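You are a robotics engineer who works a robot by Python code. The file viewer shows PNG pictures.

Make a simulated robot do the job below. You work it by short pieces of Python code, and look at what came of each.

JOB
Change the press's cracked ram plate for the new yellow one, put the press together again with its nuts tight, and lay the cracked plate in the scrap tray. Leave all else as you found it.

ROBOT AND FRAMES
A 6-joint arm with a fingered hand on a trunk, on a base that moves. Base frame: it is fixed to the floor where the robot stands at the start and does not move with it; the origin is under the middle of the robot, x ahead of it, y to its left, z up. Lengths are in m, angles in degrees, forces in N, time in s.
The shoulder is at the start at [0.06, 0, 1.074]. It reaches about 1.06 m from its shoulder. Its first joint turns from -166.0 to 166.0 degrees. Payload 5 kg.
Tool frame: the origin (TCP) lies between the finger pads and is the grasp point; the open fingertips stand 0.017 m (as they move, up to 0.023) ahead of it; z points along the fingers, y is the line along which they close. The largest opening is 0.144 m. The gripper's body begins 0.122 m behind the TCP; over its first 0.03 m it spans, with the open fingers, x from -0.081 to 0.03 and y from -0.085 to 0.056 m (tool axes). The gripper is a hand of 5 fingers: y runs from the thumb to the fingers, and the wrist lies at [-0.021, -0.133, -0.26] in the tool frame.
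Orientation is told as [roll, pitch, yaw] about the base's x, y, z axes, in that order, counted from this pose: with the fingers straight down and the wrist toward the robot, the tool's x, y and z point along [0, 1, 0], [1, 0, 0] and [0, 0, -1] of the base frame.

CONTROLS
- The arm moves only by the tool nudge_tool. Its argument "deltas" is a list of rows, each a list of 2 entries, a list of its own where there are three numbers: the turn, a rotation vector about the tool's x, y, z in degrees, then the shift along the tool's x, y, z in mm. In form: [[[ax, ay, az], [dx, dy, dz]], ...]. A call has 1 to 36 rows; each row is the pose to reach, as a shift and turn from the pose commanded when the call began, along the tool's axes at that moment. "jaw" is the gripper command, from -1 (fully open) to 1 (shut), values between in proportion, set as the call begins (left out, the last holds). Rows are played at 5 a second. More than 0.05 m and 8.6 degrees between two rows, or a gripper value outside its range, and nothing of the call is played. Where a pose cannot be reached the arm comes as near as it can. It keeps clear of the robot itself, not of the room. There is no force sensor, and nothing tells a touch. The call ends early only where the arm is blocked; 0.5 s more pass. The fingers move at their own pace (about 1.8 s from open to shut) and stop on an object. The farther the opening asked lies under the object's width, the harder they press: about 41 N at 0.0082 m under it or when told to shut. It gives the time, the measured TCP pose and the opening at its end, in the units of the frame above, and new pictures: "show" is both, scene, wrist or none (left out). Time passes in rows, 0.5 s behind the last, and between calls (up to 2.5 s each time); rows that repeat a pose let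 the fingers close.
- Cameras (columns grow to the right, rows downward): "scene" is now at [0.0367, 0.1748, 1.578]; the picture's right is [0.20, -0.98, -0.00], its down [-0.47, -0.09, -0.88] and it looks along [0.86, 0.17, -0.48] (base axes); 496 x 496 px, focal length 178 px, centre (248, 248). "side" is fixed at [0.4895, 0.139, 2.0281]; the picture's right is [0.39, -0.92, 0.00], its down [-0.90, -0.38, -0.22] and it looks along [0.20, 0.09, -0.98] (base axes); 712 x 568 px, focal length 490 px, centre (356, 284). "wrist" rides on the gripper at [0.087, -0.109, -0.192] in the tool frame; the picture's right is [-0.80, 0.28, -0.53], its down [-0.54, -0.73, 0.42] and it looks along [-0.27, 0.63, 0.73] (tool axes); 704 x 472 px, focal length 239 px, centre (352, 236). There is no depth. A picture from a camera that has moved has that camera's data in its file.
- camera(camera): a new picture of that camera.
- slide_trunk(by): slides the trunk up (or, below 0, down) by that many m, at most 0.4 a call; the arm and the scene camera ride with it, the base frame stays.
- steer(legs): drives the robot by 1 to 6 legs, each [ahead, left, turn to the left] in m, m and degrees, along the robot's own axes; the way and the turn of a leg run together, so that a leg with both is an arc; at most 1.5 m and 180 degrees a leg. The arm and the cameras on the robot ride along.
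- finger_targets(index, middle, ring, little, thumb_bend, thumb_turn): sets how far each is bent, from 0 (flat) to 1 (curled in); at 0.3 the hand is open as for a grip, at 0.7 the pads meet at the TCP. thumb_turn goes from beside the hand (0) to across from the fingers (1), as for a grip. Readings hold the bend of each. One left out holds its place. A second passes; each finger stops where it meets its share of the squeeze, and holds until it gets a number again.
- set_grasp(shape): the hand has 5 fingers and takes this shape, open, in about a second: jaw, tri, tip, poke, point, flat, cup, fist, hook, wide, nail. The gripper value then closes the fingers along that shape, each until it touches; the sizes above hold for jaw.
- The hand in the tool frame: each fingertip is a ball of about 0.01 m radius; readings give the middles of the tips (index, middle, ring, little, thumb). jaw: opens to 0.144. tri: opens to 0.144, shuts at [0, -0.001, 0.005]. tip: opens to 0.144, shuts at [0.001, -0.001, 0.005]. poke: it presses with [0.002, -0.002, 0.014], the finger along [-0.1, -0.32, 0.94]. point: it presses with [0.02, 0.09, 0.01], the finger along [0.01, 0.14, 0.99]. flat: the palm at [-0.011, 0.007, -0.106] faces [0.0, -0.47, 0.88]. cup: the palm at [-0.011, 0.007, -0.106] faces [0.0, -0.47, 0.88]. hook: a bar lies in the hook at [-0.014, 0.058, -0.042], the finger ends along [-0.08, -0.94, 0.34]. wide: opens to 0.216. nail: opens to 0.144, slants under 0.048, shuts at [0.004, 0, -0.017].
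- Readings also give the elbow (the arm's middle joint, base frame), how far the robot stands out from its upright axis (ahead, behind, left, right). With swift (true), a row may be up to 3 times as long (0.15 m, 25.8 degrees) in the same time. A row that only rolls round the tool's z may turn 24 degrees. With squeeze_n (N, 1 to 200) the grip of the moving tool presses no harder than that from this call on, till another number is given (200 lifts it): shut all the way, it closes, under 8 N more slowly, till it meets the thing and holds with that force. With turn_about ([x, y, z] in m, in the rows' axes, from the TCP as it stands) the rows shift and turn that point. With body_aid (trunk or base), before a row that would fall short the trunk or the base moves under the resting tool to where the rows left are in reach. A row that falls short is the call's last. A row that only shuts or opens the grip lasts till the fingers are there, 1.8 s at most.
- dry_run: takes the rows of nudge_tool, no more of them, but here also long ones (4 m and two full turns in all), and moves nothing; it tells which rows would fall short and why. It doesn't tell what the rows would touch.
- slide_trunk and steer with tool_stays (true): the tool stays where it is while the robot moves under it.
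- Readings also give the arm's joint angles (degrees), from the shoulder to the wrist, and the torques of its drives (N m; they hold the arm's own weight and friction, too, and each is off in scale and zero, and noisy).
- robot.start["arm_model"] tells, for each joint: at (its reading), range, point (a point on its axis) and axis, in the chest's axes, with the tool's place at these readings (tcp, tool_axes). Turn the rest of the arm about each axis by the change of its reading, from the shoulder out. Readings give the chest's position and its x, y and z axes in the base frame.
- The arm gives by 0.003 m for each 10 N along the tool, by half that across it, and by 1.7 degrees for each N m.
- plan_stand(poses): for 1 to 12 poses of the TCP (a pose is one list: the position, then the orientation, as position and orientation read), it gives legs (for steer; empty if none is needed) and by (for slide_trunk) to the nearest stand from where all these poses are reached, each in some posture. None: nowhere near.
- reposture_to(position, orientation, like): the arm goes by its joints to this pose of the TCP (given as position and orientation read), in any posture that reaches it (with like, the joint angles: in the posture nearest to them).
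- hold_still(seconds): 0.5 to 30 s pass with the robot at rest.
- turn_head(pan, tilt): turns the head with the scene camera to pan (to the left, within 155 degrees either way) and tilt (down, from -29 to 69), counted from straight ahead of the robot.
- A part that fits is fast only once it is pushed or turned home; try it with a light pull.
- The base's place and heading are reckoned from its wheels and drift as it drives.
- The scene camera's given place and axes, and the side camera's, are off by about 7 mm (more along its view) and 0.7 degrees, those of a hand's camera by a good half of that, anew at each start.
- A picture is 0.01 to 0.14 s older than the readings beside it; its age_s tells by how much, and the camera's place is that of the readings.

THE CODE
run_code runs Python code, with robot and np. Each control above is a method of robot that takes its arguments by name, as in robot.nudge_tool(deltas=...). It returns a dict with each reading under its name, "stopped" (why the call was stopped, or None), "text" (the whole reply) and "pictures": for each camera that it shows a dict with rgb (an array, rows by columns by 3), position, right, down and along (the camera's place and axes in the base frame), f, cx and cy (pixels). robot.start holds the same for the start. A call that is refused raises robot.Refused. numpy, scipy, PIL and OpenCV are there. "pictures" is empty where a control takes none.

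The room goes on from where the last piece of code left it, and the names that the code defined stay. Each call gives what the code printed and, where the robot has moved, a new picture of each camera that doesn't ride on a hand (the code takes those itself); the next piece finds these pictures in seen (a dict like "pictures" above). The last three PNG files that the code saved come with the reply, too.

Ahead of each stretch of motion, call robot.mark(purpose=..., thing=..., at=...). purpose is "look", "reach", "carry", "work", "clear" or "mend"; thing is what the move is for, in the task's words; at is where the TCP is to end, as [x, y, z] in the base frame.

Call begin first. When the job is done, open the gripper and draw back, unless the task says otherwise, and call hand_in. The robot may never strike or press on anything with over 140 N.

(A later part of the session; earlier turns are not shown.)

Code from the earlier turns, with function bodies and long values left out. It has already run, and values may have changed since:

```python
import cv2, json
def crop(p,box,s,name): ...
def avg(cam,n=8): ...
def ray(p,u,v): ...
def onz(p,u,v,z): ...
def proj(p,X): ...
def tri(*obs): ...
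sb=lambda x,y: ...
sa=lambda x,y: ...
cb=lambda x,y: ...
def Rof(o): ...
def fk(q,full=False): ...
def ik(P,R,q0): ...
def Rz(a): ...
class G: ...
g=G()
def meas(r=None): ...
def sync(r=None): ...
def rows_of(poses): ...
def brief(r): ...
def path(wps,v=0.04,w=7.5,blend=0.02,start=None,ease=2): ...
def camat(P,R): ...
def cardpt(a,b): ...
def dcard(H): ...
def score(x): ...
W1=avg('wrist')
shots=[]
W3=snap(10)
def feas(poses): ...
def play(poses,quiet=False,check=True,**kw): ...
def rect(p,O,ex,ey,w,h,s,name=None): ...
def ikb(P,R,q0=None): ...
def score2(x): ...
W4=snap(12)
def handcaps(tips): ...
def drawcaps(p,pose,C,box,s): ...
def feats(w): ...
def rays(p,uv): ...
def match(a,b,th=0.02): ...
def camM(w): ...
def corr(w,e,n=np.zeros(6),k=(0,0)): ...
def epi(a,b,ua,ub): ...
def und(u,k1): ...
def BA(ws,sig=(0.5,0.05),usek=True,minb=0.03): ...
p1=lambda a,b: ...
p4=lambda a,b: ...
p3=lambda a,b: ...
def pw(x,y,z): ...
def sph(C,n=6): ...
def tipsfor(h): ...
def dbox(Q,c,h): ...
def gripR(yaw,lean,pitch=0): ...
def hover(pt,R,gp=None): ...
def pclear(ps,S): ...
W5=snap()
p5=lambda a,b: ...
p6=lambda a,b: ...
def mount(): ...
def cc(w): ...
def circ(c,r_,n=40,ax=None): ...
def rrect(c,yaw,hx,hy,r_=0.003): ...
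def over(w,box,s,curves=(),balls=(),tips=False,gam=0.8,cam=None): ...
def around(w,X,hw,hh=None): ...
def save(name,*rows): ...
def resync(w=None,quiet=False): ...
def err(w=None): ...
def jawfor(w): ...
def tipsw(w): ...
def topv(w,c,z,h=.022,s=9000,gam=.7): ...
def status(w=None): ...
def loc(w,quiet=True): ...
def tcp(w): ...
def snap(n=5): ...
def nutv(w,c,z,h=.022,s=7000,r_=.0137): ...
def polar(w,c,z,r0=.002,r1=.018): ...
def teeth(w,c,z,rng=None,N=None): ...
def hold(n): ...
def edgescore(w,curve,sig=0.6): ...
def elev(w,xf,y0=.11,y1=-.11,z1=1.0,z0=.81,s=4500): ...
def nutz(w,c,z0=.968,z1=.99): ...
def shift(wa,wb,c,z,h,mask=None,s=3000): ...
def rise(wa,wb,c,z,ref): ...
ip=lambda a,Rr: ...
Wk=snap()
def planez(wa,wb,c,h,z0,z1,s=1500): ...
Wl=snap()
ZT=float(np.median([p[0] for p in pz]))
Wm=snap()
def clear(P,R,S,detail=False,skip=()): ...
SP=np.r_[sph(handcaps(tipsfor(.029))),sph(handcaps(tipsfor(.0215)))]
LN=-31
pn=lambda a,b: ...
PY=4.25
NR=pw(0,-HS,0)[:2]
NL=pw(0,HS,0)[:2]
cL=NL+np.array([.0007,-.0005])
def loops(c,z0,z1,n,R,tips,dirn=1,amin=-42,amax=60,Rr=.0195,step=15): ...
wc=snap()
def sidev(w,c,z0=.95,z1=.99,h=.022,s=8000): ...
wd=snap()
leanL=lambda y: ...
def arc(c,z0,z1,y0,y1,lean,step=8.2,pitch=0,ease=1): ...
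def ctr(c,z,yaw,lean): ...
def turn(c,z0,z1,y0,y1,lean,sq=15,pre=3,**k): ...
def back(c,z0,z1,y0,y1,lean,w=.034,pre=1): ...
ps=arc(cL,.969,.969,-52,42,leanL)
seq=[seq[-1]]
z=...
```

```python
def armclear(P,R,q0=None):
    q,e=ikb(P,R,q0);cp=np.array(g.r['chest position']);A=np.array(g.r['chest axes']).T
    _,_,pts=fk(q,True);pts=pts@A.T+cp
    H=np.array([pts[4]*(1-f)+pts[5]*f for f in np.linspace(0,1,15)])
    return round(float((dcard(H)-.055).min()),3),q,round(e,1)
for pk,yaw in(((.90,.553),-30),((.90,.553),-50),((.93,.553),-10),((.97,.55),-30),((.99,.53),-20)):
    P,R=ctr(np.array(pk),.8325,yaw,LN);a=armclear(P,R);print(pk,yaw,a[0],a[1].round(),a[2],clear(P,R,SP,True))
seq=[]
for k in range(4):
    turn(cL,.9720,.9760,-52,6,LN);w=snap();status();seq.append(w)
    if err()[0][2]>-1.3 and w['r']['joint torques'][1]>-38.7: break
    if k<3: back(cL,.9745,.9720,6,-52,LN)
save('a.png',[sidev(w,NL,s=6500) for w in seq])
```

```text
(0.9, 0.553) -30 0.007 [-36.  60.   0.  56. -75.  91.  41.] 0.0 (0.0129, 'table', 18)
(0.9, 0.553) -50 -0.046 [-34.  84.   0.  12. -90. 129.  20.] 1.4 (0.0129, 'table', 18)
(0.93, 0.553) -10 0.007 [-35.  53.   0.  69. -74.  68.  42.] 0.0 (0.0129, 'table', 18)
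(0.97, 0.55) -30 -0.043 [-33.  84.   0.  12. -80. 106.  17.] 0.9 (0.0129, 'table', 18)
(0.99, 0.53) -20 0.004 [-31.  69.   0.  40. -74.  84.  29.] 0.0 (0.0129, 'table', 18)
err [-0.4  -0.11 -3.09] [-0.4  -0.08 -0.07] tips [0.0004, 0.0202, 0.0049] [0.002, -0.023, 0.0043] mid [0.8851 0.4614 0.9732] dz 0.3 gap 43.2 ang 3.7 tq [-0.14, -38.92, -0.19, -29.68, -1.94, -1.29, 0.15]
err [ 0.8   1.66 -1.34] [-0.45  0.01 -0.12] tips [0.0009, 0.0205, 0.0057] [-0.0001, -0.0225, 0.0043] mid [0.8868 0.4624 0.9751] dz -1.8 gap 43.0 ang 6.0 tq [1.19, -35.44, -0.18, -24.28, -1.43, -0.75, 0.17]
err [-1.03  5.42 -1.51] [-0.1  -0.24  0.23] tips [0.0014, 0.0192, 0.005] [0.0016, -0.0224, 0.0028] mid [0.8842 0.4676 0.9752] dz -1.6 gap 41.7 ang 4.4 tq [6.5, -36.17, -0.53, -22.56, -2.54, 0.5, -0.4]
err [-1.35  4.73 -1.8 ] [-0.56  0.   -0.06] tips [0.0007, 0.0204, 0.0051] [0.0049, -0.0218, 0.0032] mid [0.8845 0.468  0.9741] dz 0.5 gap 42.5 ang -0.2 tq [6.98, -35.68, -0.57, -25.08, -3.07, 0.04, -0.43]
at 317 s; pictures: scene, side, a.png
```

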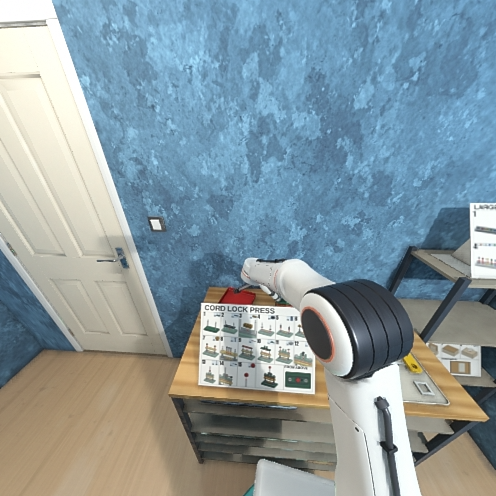

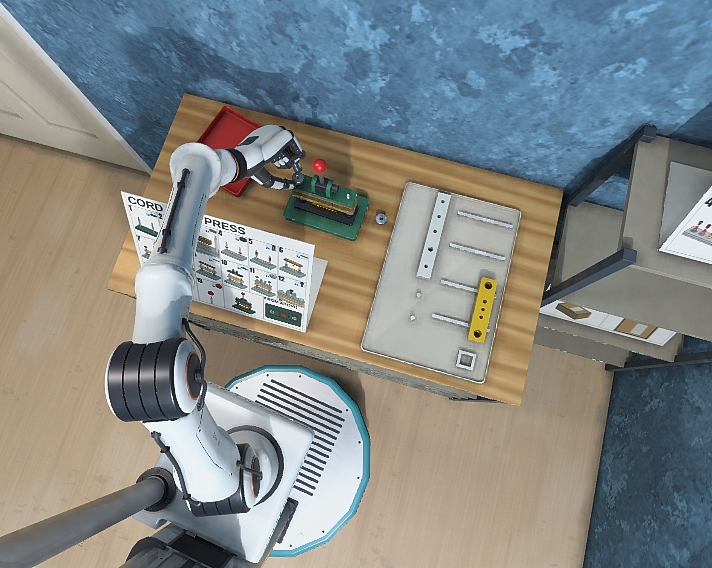

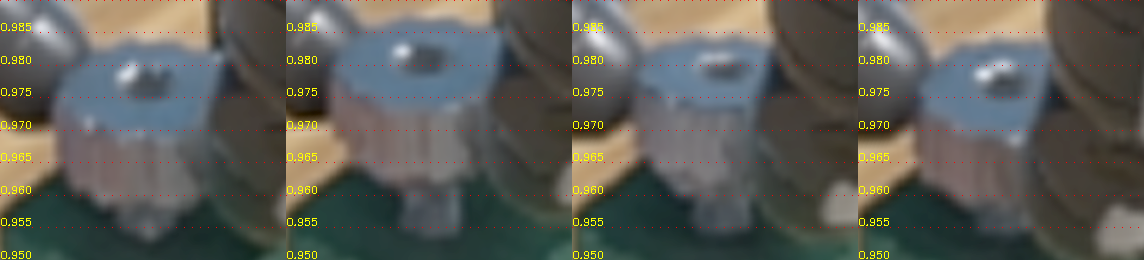

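```python
cvn=[circ([*NL,.978],.0137),rrect(pw(0,0,.958),PY,.019,.078),circ([*NL,.958],.004)]
save('a.png',[over(w,around(w,[*NL,.97],62),4.5,cvn,tips=True) for w in seq[:2]],[over(w,around(w,[*NL,.97],62),4.5,cvn,tips=True) for w in seq[2:]])
Sx=avg('side',4);crop(Sx,(235,120,385,250),6,'b.png')
for P_,R_,r_ in g.log[-7:]: print(((np.array(r_['position'])-P_)*1000).round(1),r_['joint torques'],r_['fingertips'][0],r_['fingertips'][4],r_['bend'])
```

```text
[-1.7 -0.6 -2.1] [-0.14, -38.92, -0.19, -29.68, -1.94, -1.29, 0.15] [0.0004, 0.0202, 0.0049] [0.002, -0.023, 0.0043] [0.64, 1.0, 1.0, 1.0, 0.63, 1.0]
[-0.6  2.8 -0.8] [0.67, -44.09, -0.42, -21.85, -2.19, -0.8, 0.04] [-0.0002, 0.0269, 0.0061] [0.0, -0.0274, 0.0036] [0.6, 0.93, 0.95, 0.96, 0.6, 1.0]
[ 1.   2.5 -0.1] [1.19, -35.44, -0.18, -24.28, -1.43, -0.75, 0.17] [0.0009, 0.0205, 0.0057] [-0.0001, -0.0225, 0.0043] [0.64, 1.0, 1.0, 1.0, 0.62, 1.0]
[ 0.1  1.2 -0.5] [0.55, -44.68, -0.59, -21.26, -2.17, -0.93, 0.2] [0.0003, 0.0281, 0.0051] [0.0, -0.028, 0.0046] [0.59, 0.93, 0.95, 0.96, 0.6, 1.0]
[-1.4  6.6 -1. ] [6.5, -36.17, -0.53, -22.56, -2.54, 0.5, -0.4] [0.0014, 0.0192, 0.005] [0.0016, -0.0224, 0.0028] [0.65, 1.0, 1.0, 1.0, 0.63, 1.0]
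[-0.2  0.5  0. ] [0.47, -44.4, -1.18, -21.7, -2.3, -0.73, 0.07] [0.0007, 0.0232, 0.0047] [-0.0004, -0.0256, 0.0037] [0.63, 0.98, 0.99, 1.0, 0.61, 1.0]
[-2.1  6.  -0.7] [6.98, -35.68, -0.57, -25.08, -3.07, 0.04, -0.43] [0.0007, 0.0204, 0.0051] [0.0049, -0.0218, 0.0032] [0.65, 1.0, 1.0, 1.0, 0.63, 1.0]
at 317 s; pictures: a.png, b.png
```

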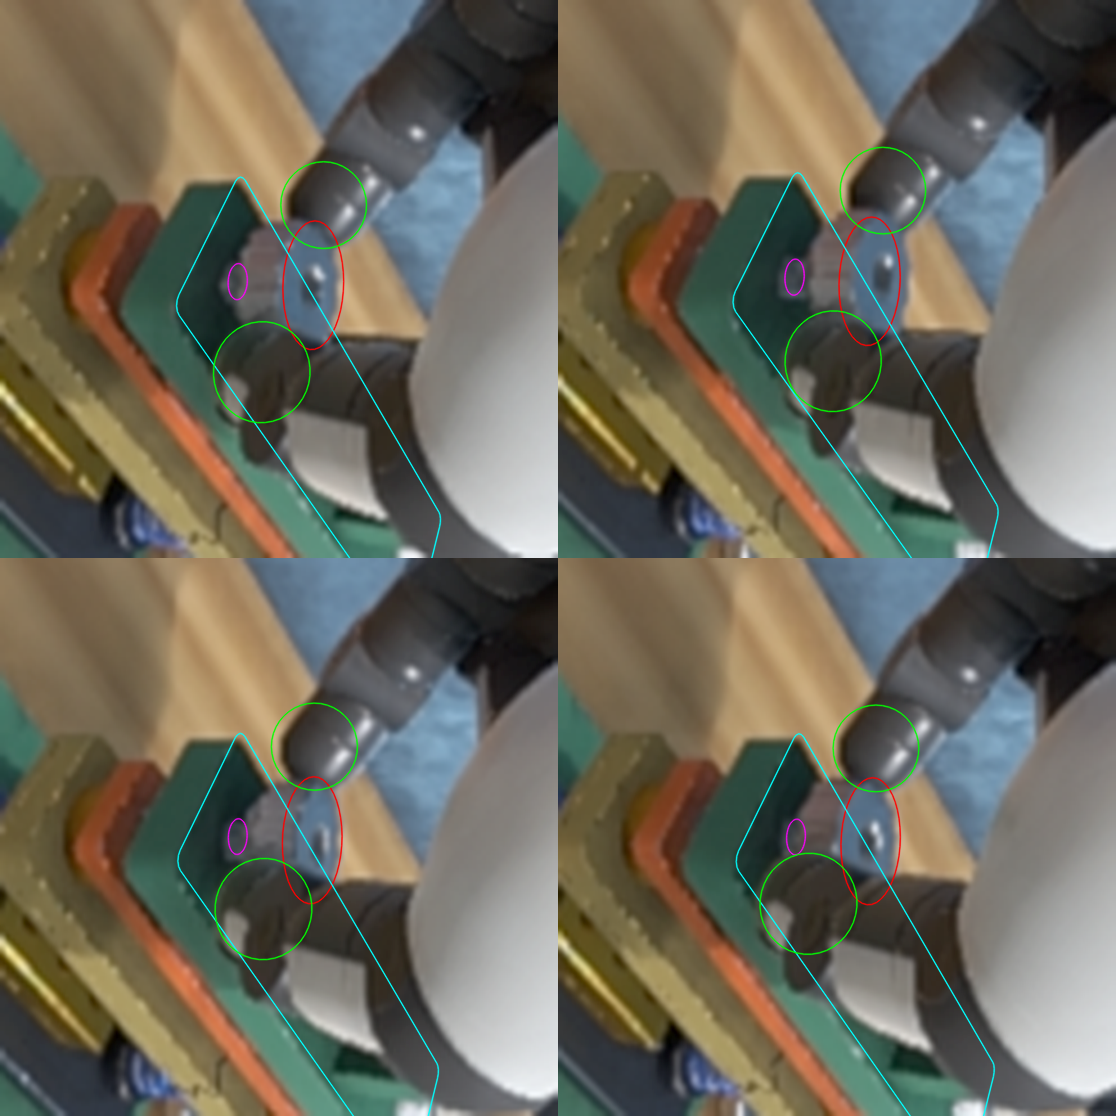

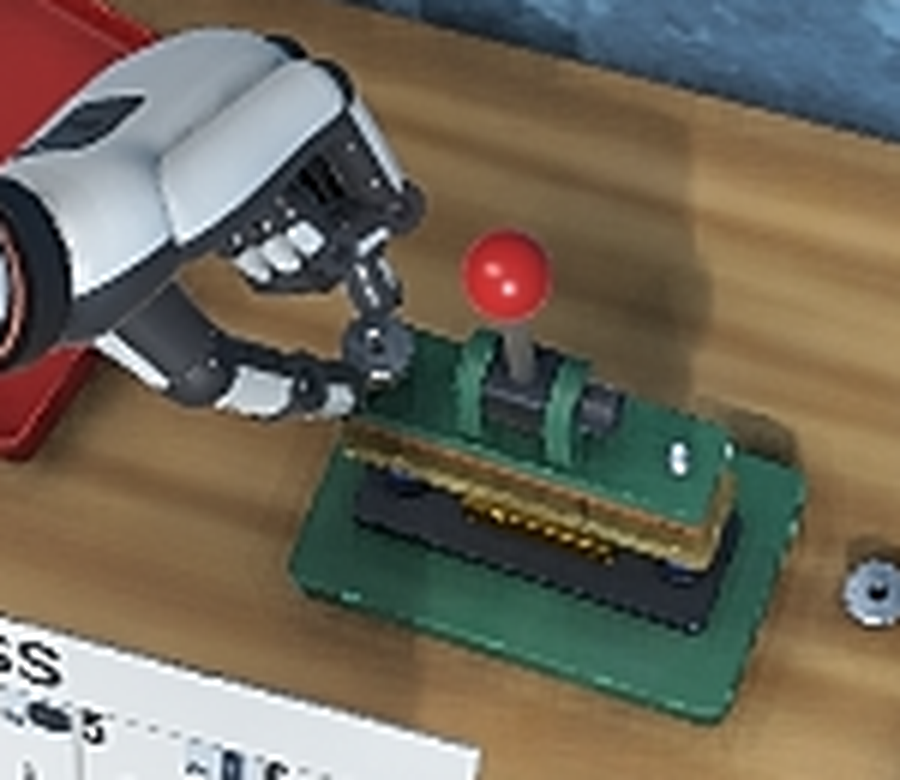

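```python
robot.mark(purpose='mend',thing='left nut',at=g.P.round(4).tolist())
p=ctr(cL+[0,.003],.9745,6,LN)
play([p]*3+arc(cL,.9745,.9735,6,-30,LN),jaw=jawfor(.04));w=snap();status()
save('a.png',[sidev(w,NL,s=9000),over(w,around(w,[*NL,.97],45),4,cvn,tips=True)])
for pk,yaw in(((.845,.245),55),((.845,.245),40),((.86,.24),45)):
    P,R=ctr(np.array(pk),.8325,yaw,LN);a=armclear(P,R,[14,37,0,95,47,34,-80]);print(pk,yaw,a[0],a[1].round(),a[2],clear(P,R,SP,True,('table',)))
```

```text
t 319.6 pos [0.8869 0.4637 0.9794] ori [-31.2, -0.4, -25.9] w 0.0427 err mm [-1.2  1.4  1. ] deg [-0.4 -0.3 -0.2] stop None
err [-0.5   0.49 -0.52] [-0.23 -0.37 -0.29] tips [-0.0004, 0.03, 0.0045] [-0.0007, -0.0318, 0.0043] mid [0.8856 0.4607 0.9744] dz 0.1 gap 61.8 ang -30.1 tq [1.23, -40.05, -0.2, -22.4, -2.31, -0.77, 0.15]
(0.845, 0.245) 55 0.088 [  14.   22.    0.  120.   81.   32. -172.] 13.2 (0.0578, 'card', 21)
(0.845, 0.245) 40 0.052 [   9.   20.    0.  122.  104.   18. -172.] 18.1 (0.0029, 'card', 21)
(0.86, 0.24) 45 0.065 [  11.   23.    0.  120.   96.   23. -172.] 12.1 (0.0229, 'card', 21)
at 320 s; pictures: scene, side, a.png
```

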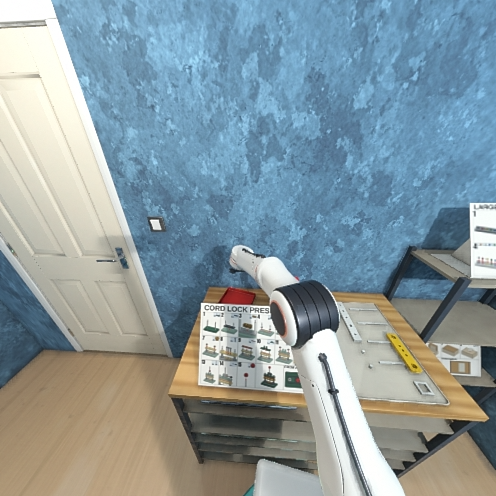

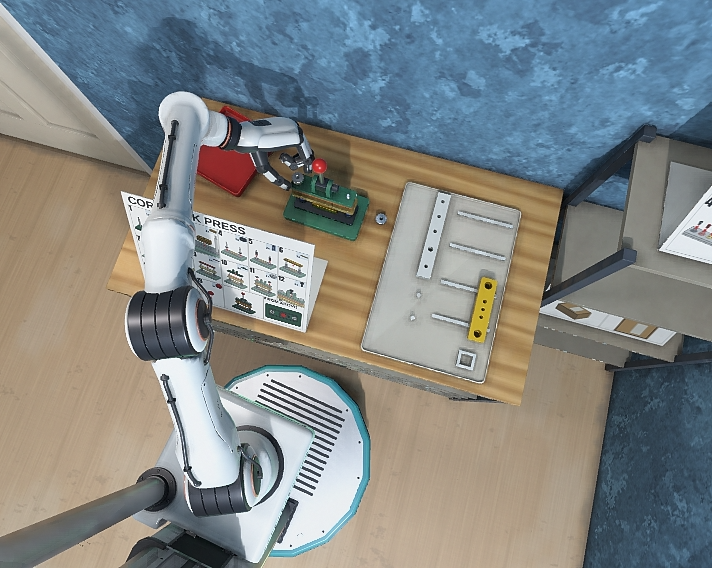

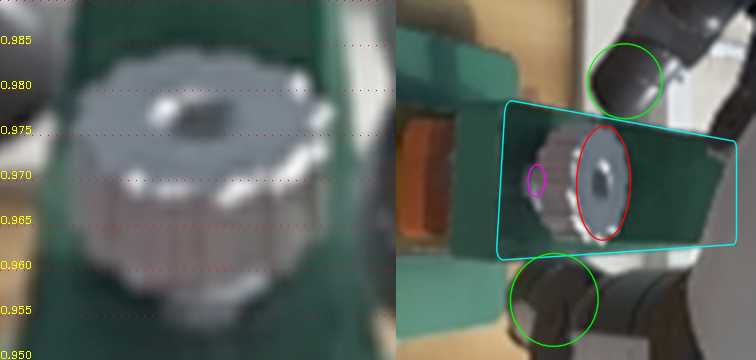

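```python
for pk in((.90,.553),(.94,.55),(.97,.54),(.86,.245),(.98,.26)):
  for yaw in(-35,-20,-5,10,25,40):
    P,R=ctr(np.array(pk),.8325,yaw,-21);a=armclear(P,R,[-30,40,0,80,-70,70,30] if pk[1]>.4 else [0,30,0,100,-60,30,30]);c=clear(P,R,SP,True,('table',))
    if a[2]<1 and c[0]>.01: print(pk,yaw,a[0],a[1].round(),c)
```

```text
(0.9, 0.553) -35 0.021 [-34.  54.   0.  64. -69.  82.  54.] (0.0842, 'cheek', 9)
(0.9, 0.553) -20 0.012 [-34.  47.   0.  77. -69.  65.  54.] (0.0529, 'card', 20)
(0.9, 0.553) -5 0.0 [-32.  42.   0.  86. -70.  50.  53.] (0.0249, 'card', 20)
(0.94, 0.55) -35 0.024 [-32.  61.   0.  52. -69.  85.  47.] (0.0922, 'cheek', 9)
(0.94, 0.55) -20 0.025 [-32.  53.   0.  67. -67.  67.  48.] (0.0923, 'card', 20)
(0.94, 0.55) -5 0.019 [-30.  46.   0.  78. -67.  50.  47.] (0.0642, 'card', 20)
(0.94, 0.55) 10 0.011 [-28.  42.   0.  86. -66.  35.  43.] (0.0444, 'card', 20)
(0.94, 0.55) 25 0.008 [-25.  39.   0.  91. -60.  19.  32.] (0.0341, 'card', 20)
(0.94, 0.55) 40 0.008 [-21.  37.   0.  94. -13.   8. -22.] (0.0341, 'card', 20)
(0.97, 0.54) -35 0.018 [-30.  66.   0.  42. -69.  88.  41.] (0.0665, 'wall', 12)
(0.97, 0.54) -20 0.03 [-30.  56.   0.  60. -66.  68.  44.] (0.0687, 'wall', 0)
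(0.97, 0.54) -5 0.029 [-28.  50.   0.  72. -65.  51.  42.] (0.073, 'wall', 0)
(0.97, 0.54) 10 0.025 [-26.  45.   0.  80. -62.  35.  37.] (0.0729, 'card', 20)
(0.97, 0.54) 25 0.022 [-23.  42.   0.  86. -52.  20.  22.] (0.0627, 'card', 20)
(0.97, 0.54) 40 0.023 [-19.  41.   0.  88.  -3.  11. -35.] (0.0541, 'ball', 20)
(0.86, 0.245) 40 0.072 [ 12.  24.   0. 116. -90. -23.  45.] (0.0191, 'card', 21)
(0.98, 0.26) 10 0.026 [  0.  38.   0.  93. -46.  12.  15.] (0.016, 'cheek', 21)
(0.98, 0.26) 25 0.043 [   4.   37.    0.   94. -139.  -10.  106.] (0.0552, 'pin', 12)
(0.98, 0.26) 40 0.071 [   8.   38.    0.   92. -115.  -24.   75.] (0.0632, 'pin', 12)
at 320 s; pictures: none, as the robot has not moved
```

```python
L2=-21
cL=NL+np.array([.0005,-.0005])
ps=arc(cL,.9735,.9730,-30,-5,lambda y:np.interp(y,[-30,-5],[LN,L2]));print(min(clear(P,R,SP,True,('table',)) for P,R in ps))
play(ps,quiet=True)
robot.mark(purpose='work',thing='left nut',at=g.P.round(4).tolist())
ps=arc(cL,.9730,.9775,-5,40,L2);print([clear(P,R,SP,True,('table',))[:2] for P,R in ps])
turn(cL,.9730,.9775,-5,40,L2,sq=12,pre=5);w=snap();status()
save('a.png',[sidev(w,NL,s=9000),over(w,around(w,[*NL,.97],45),4,cvn,tips=True)])
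```

```text
(0.011, 'rod', 10)
[(0.0111, 'rod'), (0.0114, 'rod'), (0.0118, 'ball'), (0.0126, 'ball'), (0.0142, 'ball'), (0.0129, 'cheek'), (0.0111, 'cheek')]
err [-0.91  1.08 -2.43] [-0.51 -0.19 -0.11] tips [0.0003, 0.0227, 0.0048] [0.0028, -0.022, 0.004] mid [0.8849 0.4635 0.9757] dz -0.0 gap 44.8 ang 36.5 tq [2.39, -33.73, -0.22, -28.91, -0.02, -3.29, -0.26]
at 325 s; pictures: scene, side, a.png
```

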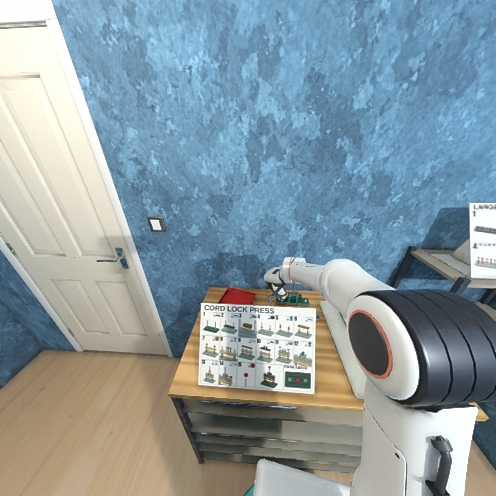

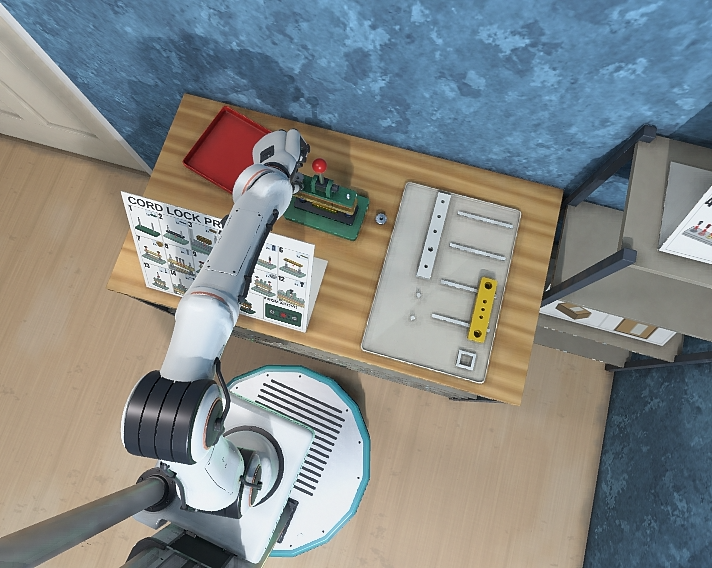

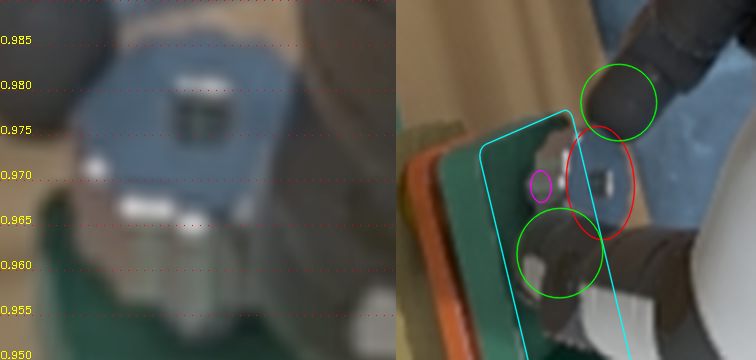

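```python
back(cL,.9755,.9732,40,-52,lambda y:np.interp(y,[-52,-25,5,40],[-33,-30,-23,L2]),w=.037,pre=3)
turn(cL,.9732,.9736,-52,42,leanL,sq=14,pre=4);w=snap();status();seq=[w]
back(cL,.9736,.9735,42,-8,lambda y:np.interp(y,[-8,42],[L2,-19.5]),w=.037,pre=3);w=snap();status();seq.append(w)
turn(cL,.9735,.9770,-8,40,L2,sq=14,pre=4);w=snap();status();seq.append(w)
save('a.png',[sidev(w,NL,s=8000) for w in seq])
```

```text
err [-3.83  4.77 -0.87] [-0.44  0.09 -0.12] tips [0.001, 0.019, 0.0049] [0.0082, -0.0182, 0.0029] mid [0.8797 0.4693 0.9728] dz 0.3 gap 37.9 ang 30.6 tq [8.27, -32.04, 0.07, -28.05, -0.97, -4.33, -0.67]
err [ 0.17  0.89 -0.51] [-0.03 -0.25 -0.  ] tips [0.0005, 0.0286, 0.0056] [-0.0003, -0.0286, 0.0039] mid [0.8871 0.4613 0.9738] dz -1.6 gap 57.2 ang -7.9 tq [-0.08, -34.85, -0.45, -24.36, -1.46, -0.84, 0.1]
err [-2.78  4.69 -2.14] [-0.37 -0.13 -0.25] tips [0.001, 0.0193, 0.005] [0.006, -0.0205, 0.0022] mid [0.8809 0.468  0.9755] dz -0.9 gap 40.2 ang 31.6 tq [7.68, -33.24, -1.04, -30.21, -1.01, -4.19, -0.65]
at 341 s; pictures: scene, side, a.png
```

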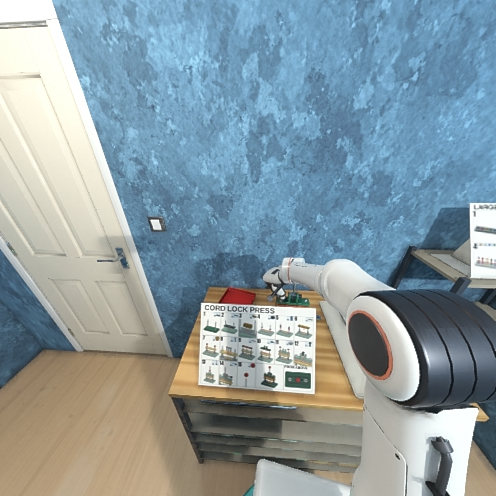

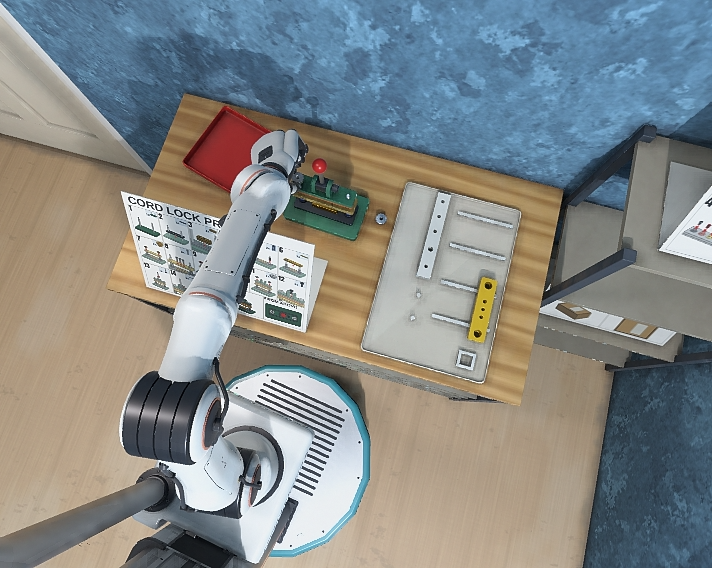

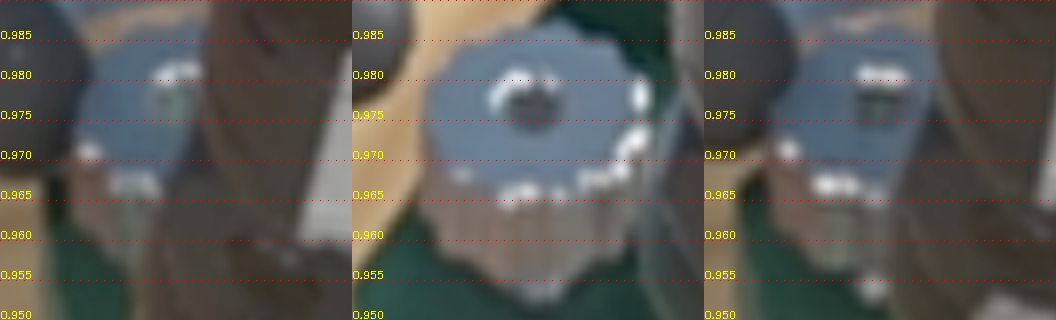

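```python
L_=shots[-9:]
save('a.png',[nutv(w,NL,.977,s=6500) for w in L_[:4]],[nutv(w,NL,.977,s=6500) for w in L_[4:8]],[nutv(w,NL,.977,s=6500) for w in L_[8:]]+[sidev(L_[4],NL,s=7000),sidev(L_[7],NL,s=7000)])
# stud height from the bare right stud
save('b.png',[sidev(w,NR,z0=.945,z1=.975,h=.012,s=14000) for w in (Wk,Wl,Wm)])
```

```text
at 341 s; pictures: a.png, b.png
```

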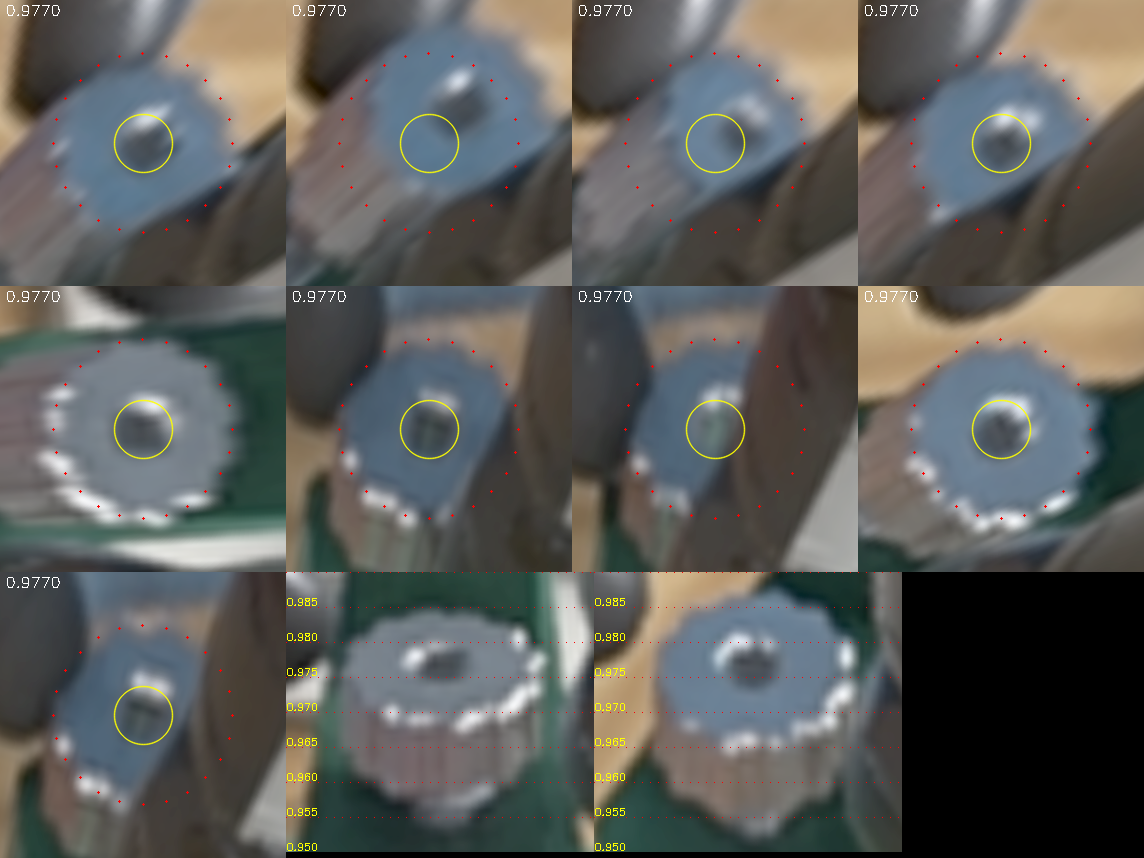

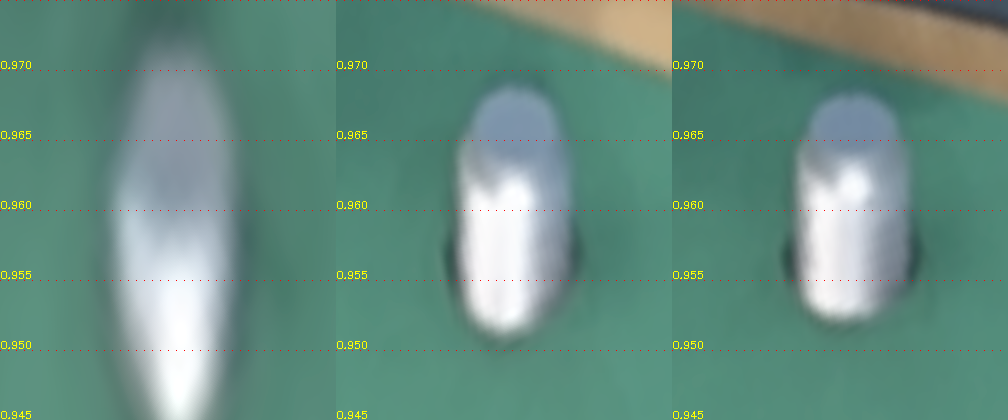

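```python
robot.mark(purpose='mend',thing='left nut',at=g.P.round(4).tolist())
p=ctr(cL+[-.002,.003],.9755,40,L2)
play([p]*3+arc(cL,.9750,.9718,40,-8,L2),jaw=jawfor(.037),quiet=True);w=snap();status();seq=[w]
cL2=cL-(tipsw(w).mean(0)[:2]-NL)*.7;print(cL2-NL)
turn(cL2,.9715,.9715,-8,4,L2,sq=23,pre=5);w=snap();status();seq.append(w)
save('a.png',[nutv(w,NL,.977,s=8000) for w in seq]+[sidev(w,NL,s=8000)])
```

```text
err [0.09 1.25 0.06] [-0.26 -0.24  0.04] tips [0.0003, 0.0288, 0.0054] [0.0019, -0.03, 0.0039] mid [0.8865 0.4627 0.9724] dz -0.6 gap 58.8 ang -9.9 tq [-0.29, -35.17, -0.77, -23.84, -1.44, -0.82, -0.03]
[-0.0003 -0.0017]
err [ 0.55 -0.24 -0.5 ] [-0.66 -0.33 -0.11] tips [-0.0005, 0.0198, 0.0057] [0.0032, -0.0213, 0.0041] mid [0.8858 0.4601 0.9712] dz 0.0 gap 41.3 ang -1.7 tq [-1.19, -34.18, -0.81, -22.22, -0.34, -0.93, 0.04]
at 345 s; pictures: scene, side, a.png
```

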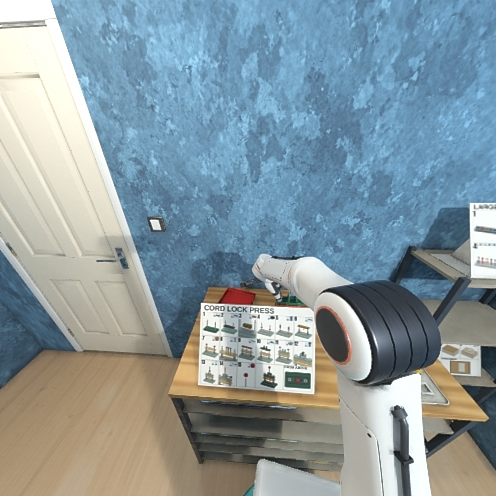

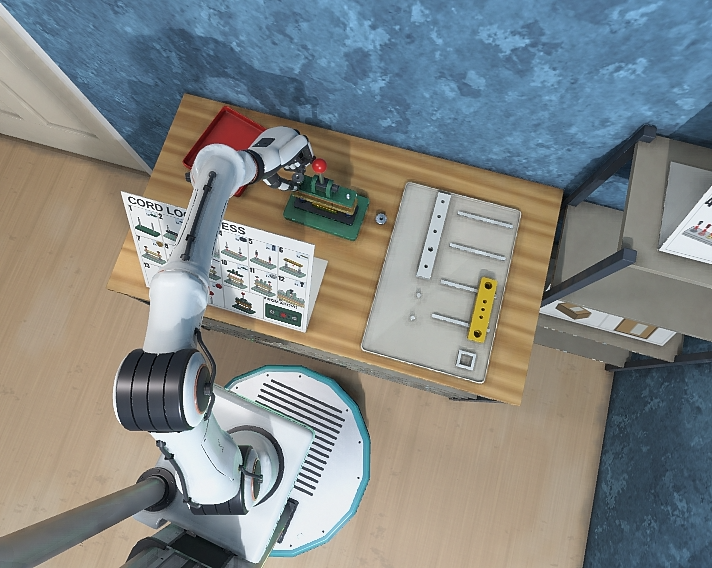

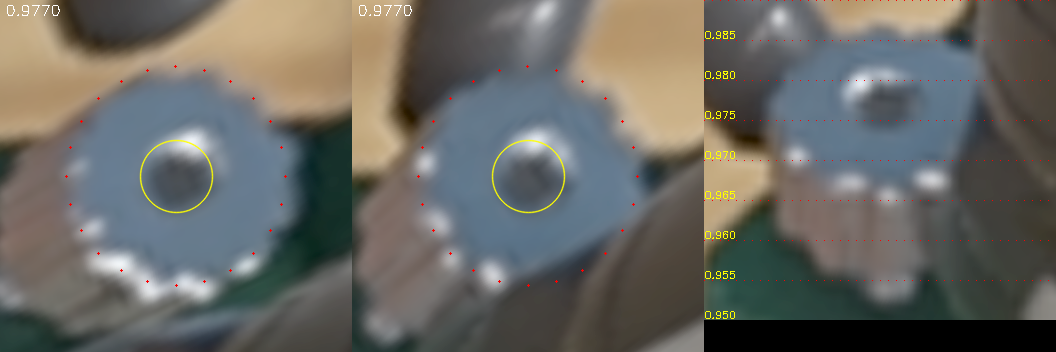

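```python
play(arc(cL2,.9715,.9715,4,19,L2),quiet=True);w=snap();status();seq.append(w)
save('a.png',[nutv(w,NL,.977,s=8000) for w in seq],*[polar(w,NL,.977) for w in seq])
```

```text
err [-0.76  4.2  -0.17] [-0.56 -0.25 -0.41] tips [0.0025, 0.0207, 0.0058] [0.0032, -0.0213, 0.0041] mid [0.884  0.466  0.9709] dz -1.3 gap 42.0 ang 16.8 tq [4.87, -32.68, -0.35, -22.8, -1.11, -1.19, -0.39]
at 346 s; pictures: scene, side, a.png
```

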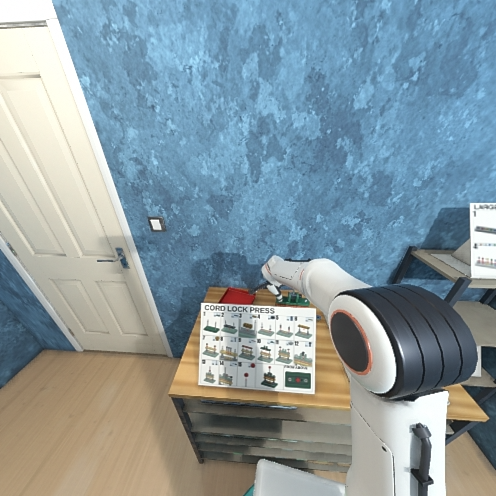

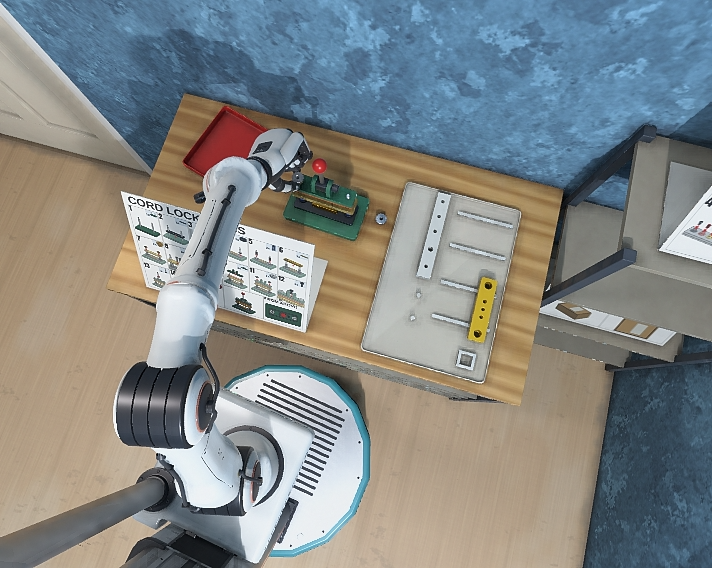

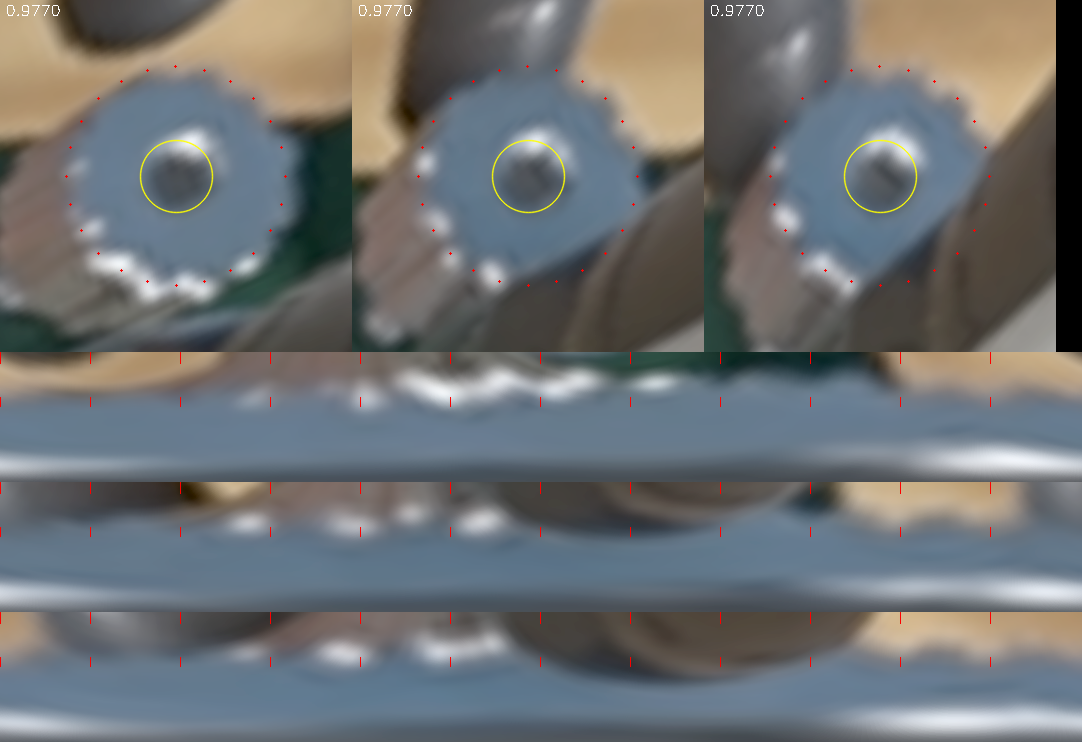

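```python
play([ctr(cL2+[-.001,.003],.9715,17,L2)]*2+[ctr(cL2+[0,.001],.9712,12,L2),ctr(cL2,.9712,8,L2),ctr(cL2,.9712,8,L2)],jaw=jawfor(.035),quiet=True);w=snap();status();seq=[w]
cL3=cL2-(tipsw(w).mean(0)[:2]-NL)*.7;print(cL3-NL)
play([ctr(cL3,.9712,8,L2)]*5,jaw=1,squeeze_n=16,quiet=True);w=snap();status();seq.append(w)
play([ctr(cL3,.9712+d,8,L2) for d in(.002,.004,.006)],quiet=True);w=snap();status();seq.append(w)
save('a.png',[sidev(w,NL,s=8000) for w in seq])
```

```text
err [ 0.48  1.08 -1.05] [-0.23  0.05 -0.24] tips [0.001, 0.0278, 0.0058] [0.0008, -0.0291, 0.0037] mid [0.8858 0.4612 0.9706] dz -2.1 gap 56.9 ang 7.2 tq [0.05, -33.66, -0.66, -24.3, -0.93, -1.14, 0.1]
[-0.0005 -0.0019]
err [ 0.77  0.96 -1.6 ] [-0.25 -0.05 -0.42] tips [-0.0002, 0.021, 0.0059] [0.0012, -0.0226, 0.004] mid [0.8858 0.4604 0.9701] dz -1.3 gap 43.7 ang 5.0 tq [-0.04, -33.39, -0.03, -23.62, -0.81, -0.93, 0.01]
err [ 0.19  1.72 -1.2 ] [-0.23 -0.02 -0.24] tips [0.0005, 0.0201, 0.0061] [0.0007, -0.0226, 0.0041] mid [0.8847 0.4611 0.9763] dz -1.8 gap 42.7 ang 6.5 tq [0.87, -33.36, -0.17, -25.16, -0.8, -1.2, -0.02]
at 351 s; pictures: scene, side, a.png
```

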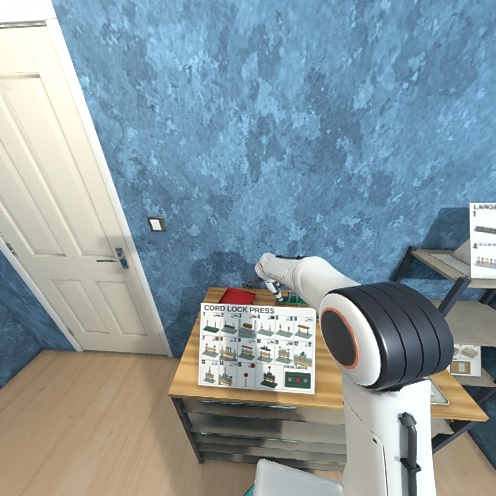

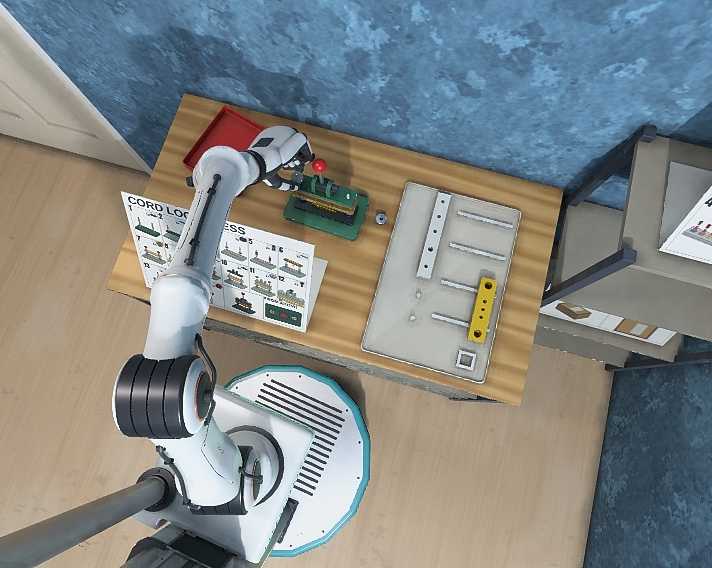

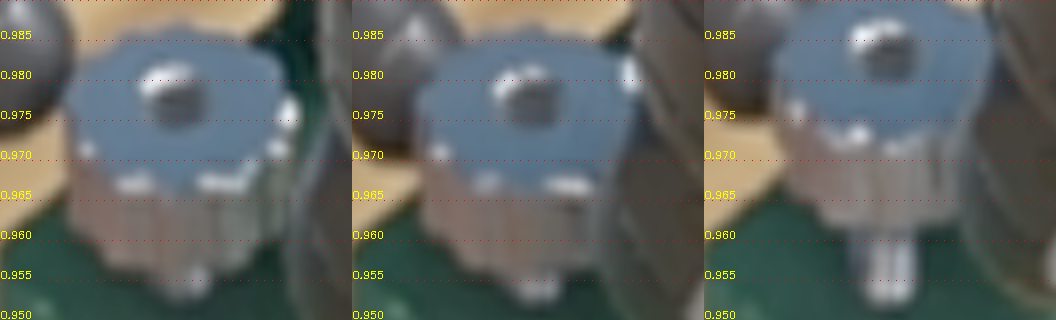

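```python
nutLpark=np.array([.96,.548])
robot.mark(purpose='carry',thing='left nut',at=[.96,.548,.838])
ps=path([ctr(cL3,.995,8,L2),ctr(NL+[.045,.06],.99,0,L2),ctr(nutLpark,.93,-12,L2),ctr(nutLpark,.845,-12,L2)],v=.03,blend=.012)
print(min(clear(P,R,SP,True,('table',)) for P,R in ps),min(armclear(P,R)[0] for P,R in ps[::2]))
play(ps);w=snap();status()
save('a.png',over(w,around(w,tipsw(w).mean(0),110),3.5))
```

```text
(0.0036, 'ball', 10) 0.036
t 353.1 pos [0.9619 0.5489 0.8487] ori [-21.3, -0.2, -7.5] w 0.0242 err mm [ 0.7 -0.6 -1.5] deg [-0.3 -0.2  0.2] stop None
err [ 1.37 -0.48 -2.48] [-0.28 -0.15  0.15] tips [0.0008, 0.0205, 0.0058] [0.0007, -0.0226, 0.0041] mid [0.9614 0.5481 0.8429] dz -1.5 gap 43.1 ang -12.5 tq [1.14, -46.34, -0.51, -22.34, -1.65, -0.73, 0.16]
at 353 s; pictures: scene, side, a.png
```

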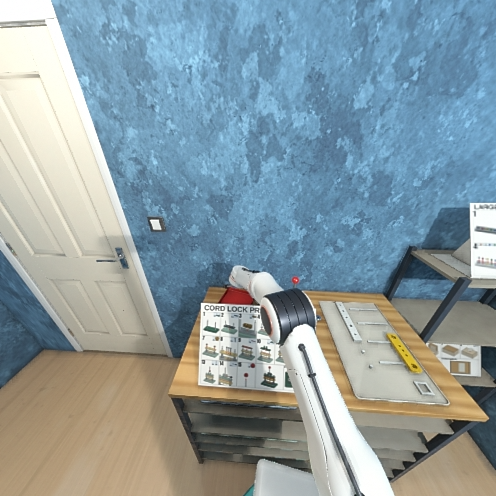

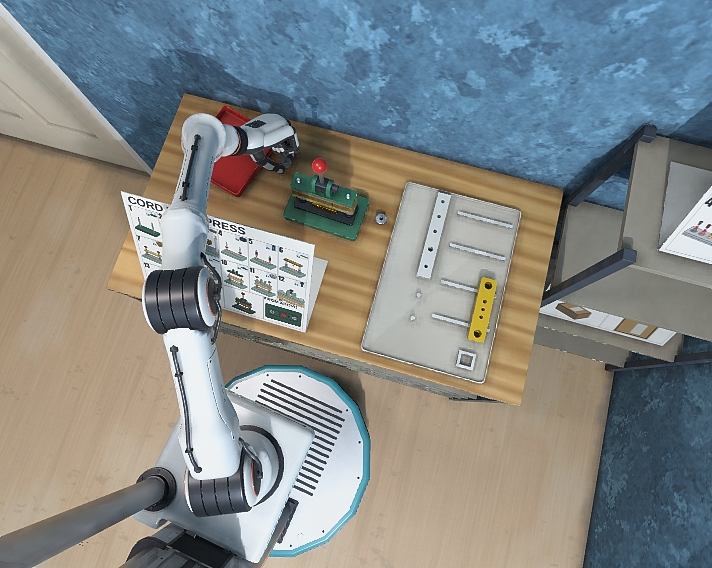

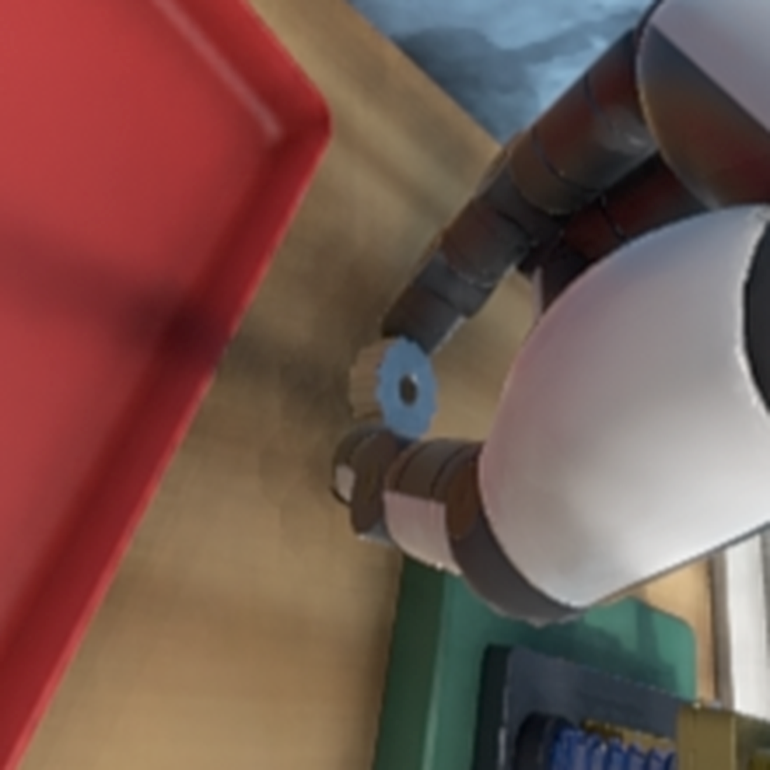

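```python
dz=tipsw(w).mean(0)[2]-(ZT+.0085)
play(path([(g.P-[0,0,dz],g.R)],v=.005));w=snap();status();WnL=w
# measure rack holes etc. from earlier views
save('a.png',topv(Wl,(.93,.11),.846,.12,4200),)
save('b.png',[topv(w_,(.93,.11),.846,.12,2400) for w_ in (W1,W3)],[topv(w_,(.93,.11),.846,.12,2400) for w_ in (W4,W5)])
```

```text
t 354.3 pos [0.9616 0.549  0.8394] ori [-21.2, -0.3, -7.4] w 0.0242 err mm [ 0.4 -0.5  0.8] deg [-0.2 -0.3  0.3] stop None
err [ 1.  -0.4 -0.9] [-0.28 -0.13  0.15] tips [0.0008, 0.0205, 0.0058] [0.0007, -0.0226, 0.0041] mid [0.9611 0.5482 0.8328] dz -1.5 gap 43.1 ang -12.5 tq [-0.25, -46.15, -0.61, -22.99, -1.61, -0.62, 0.07]
at 354 s; pictures: scene, side, a.png, b.png
```

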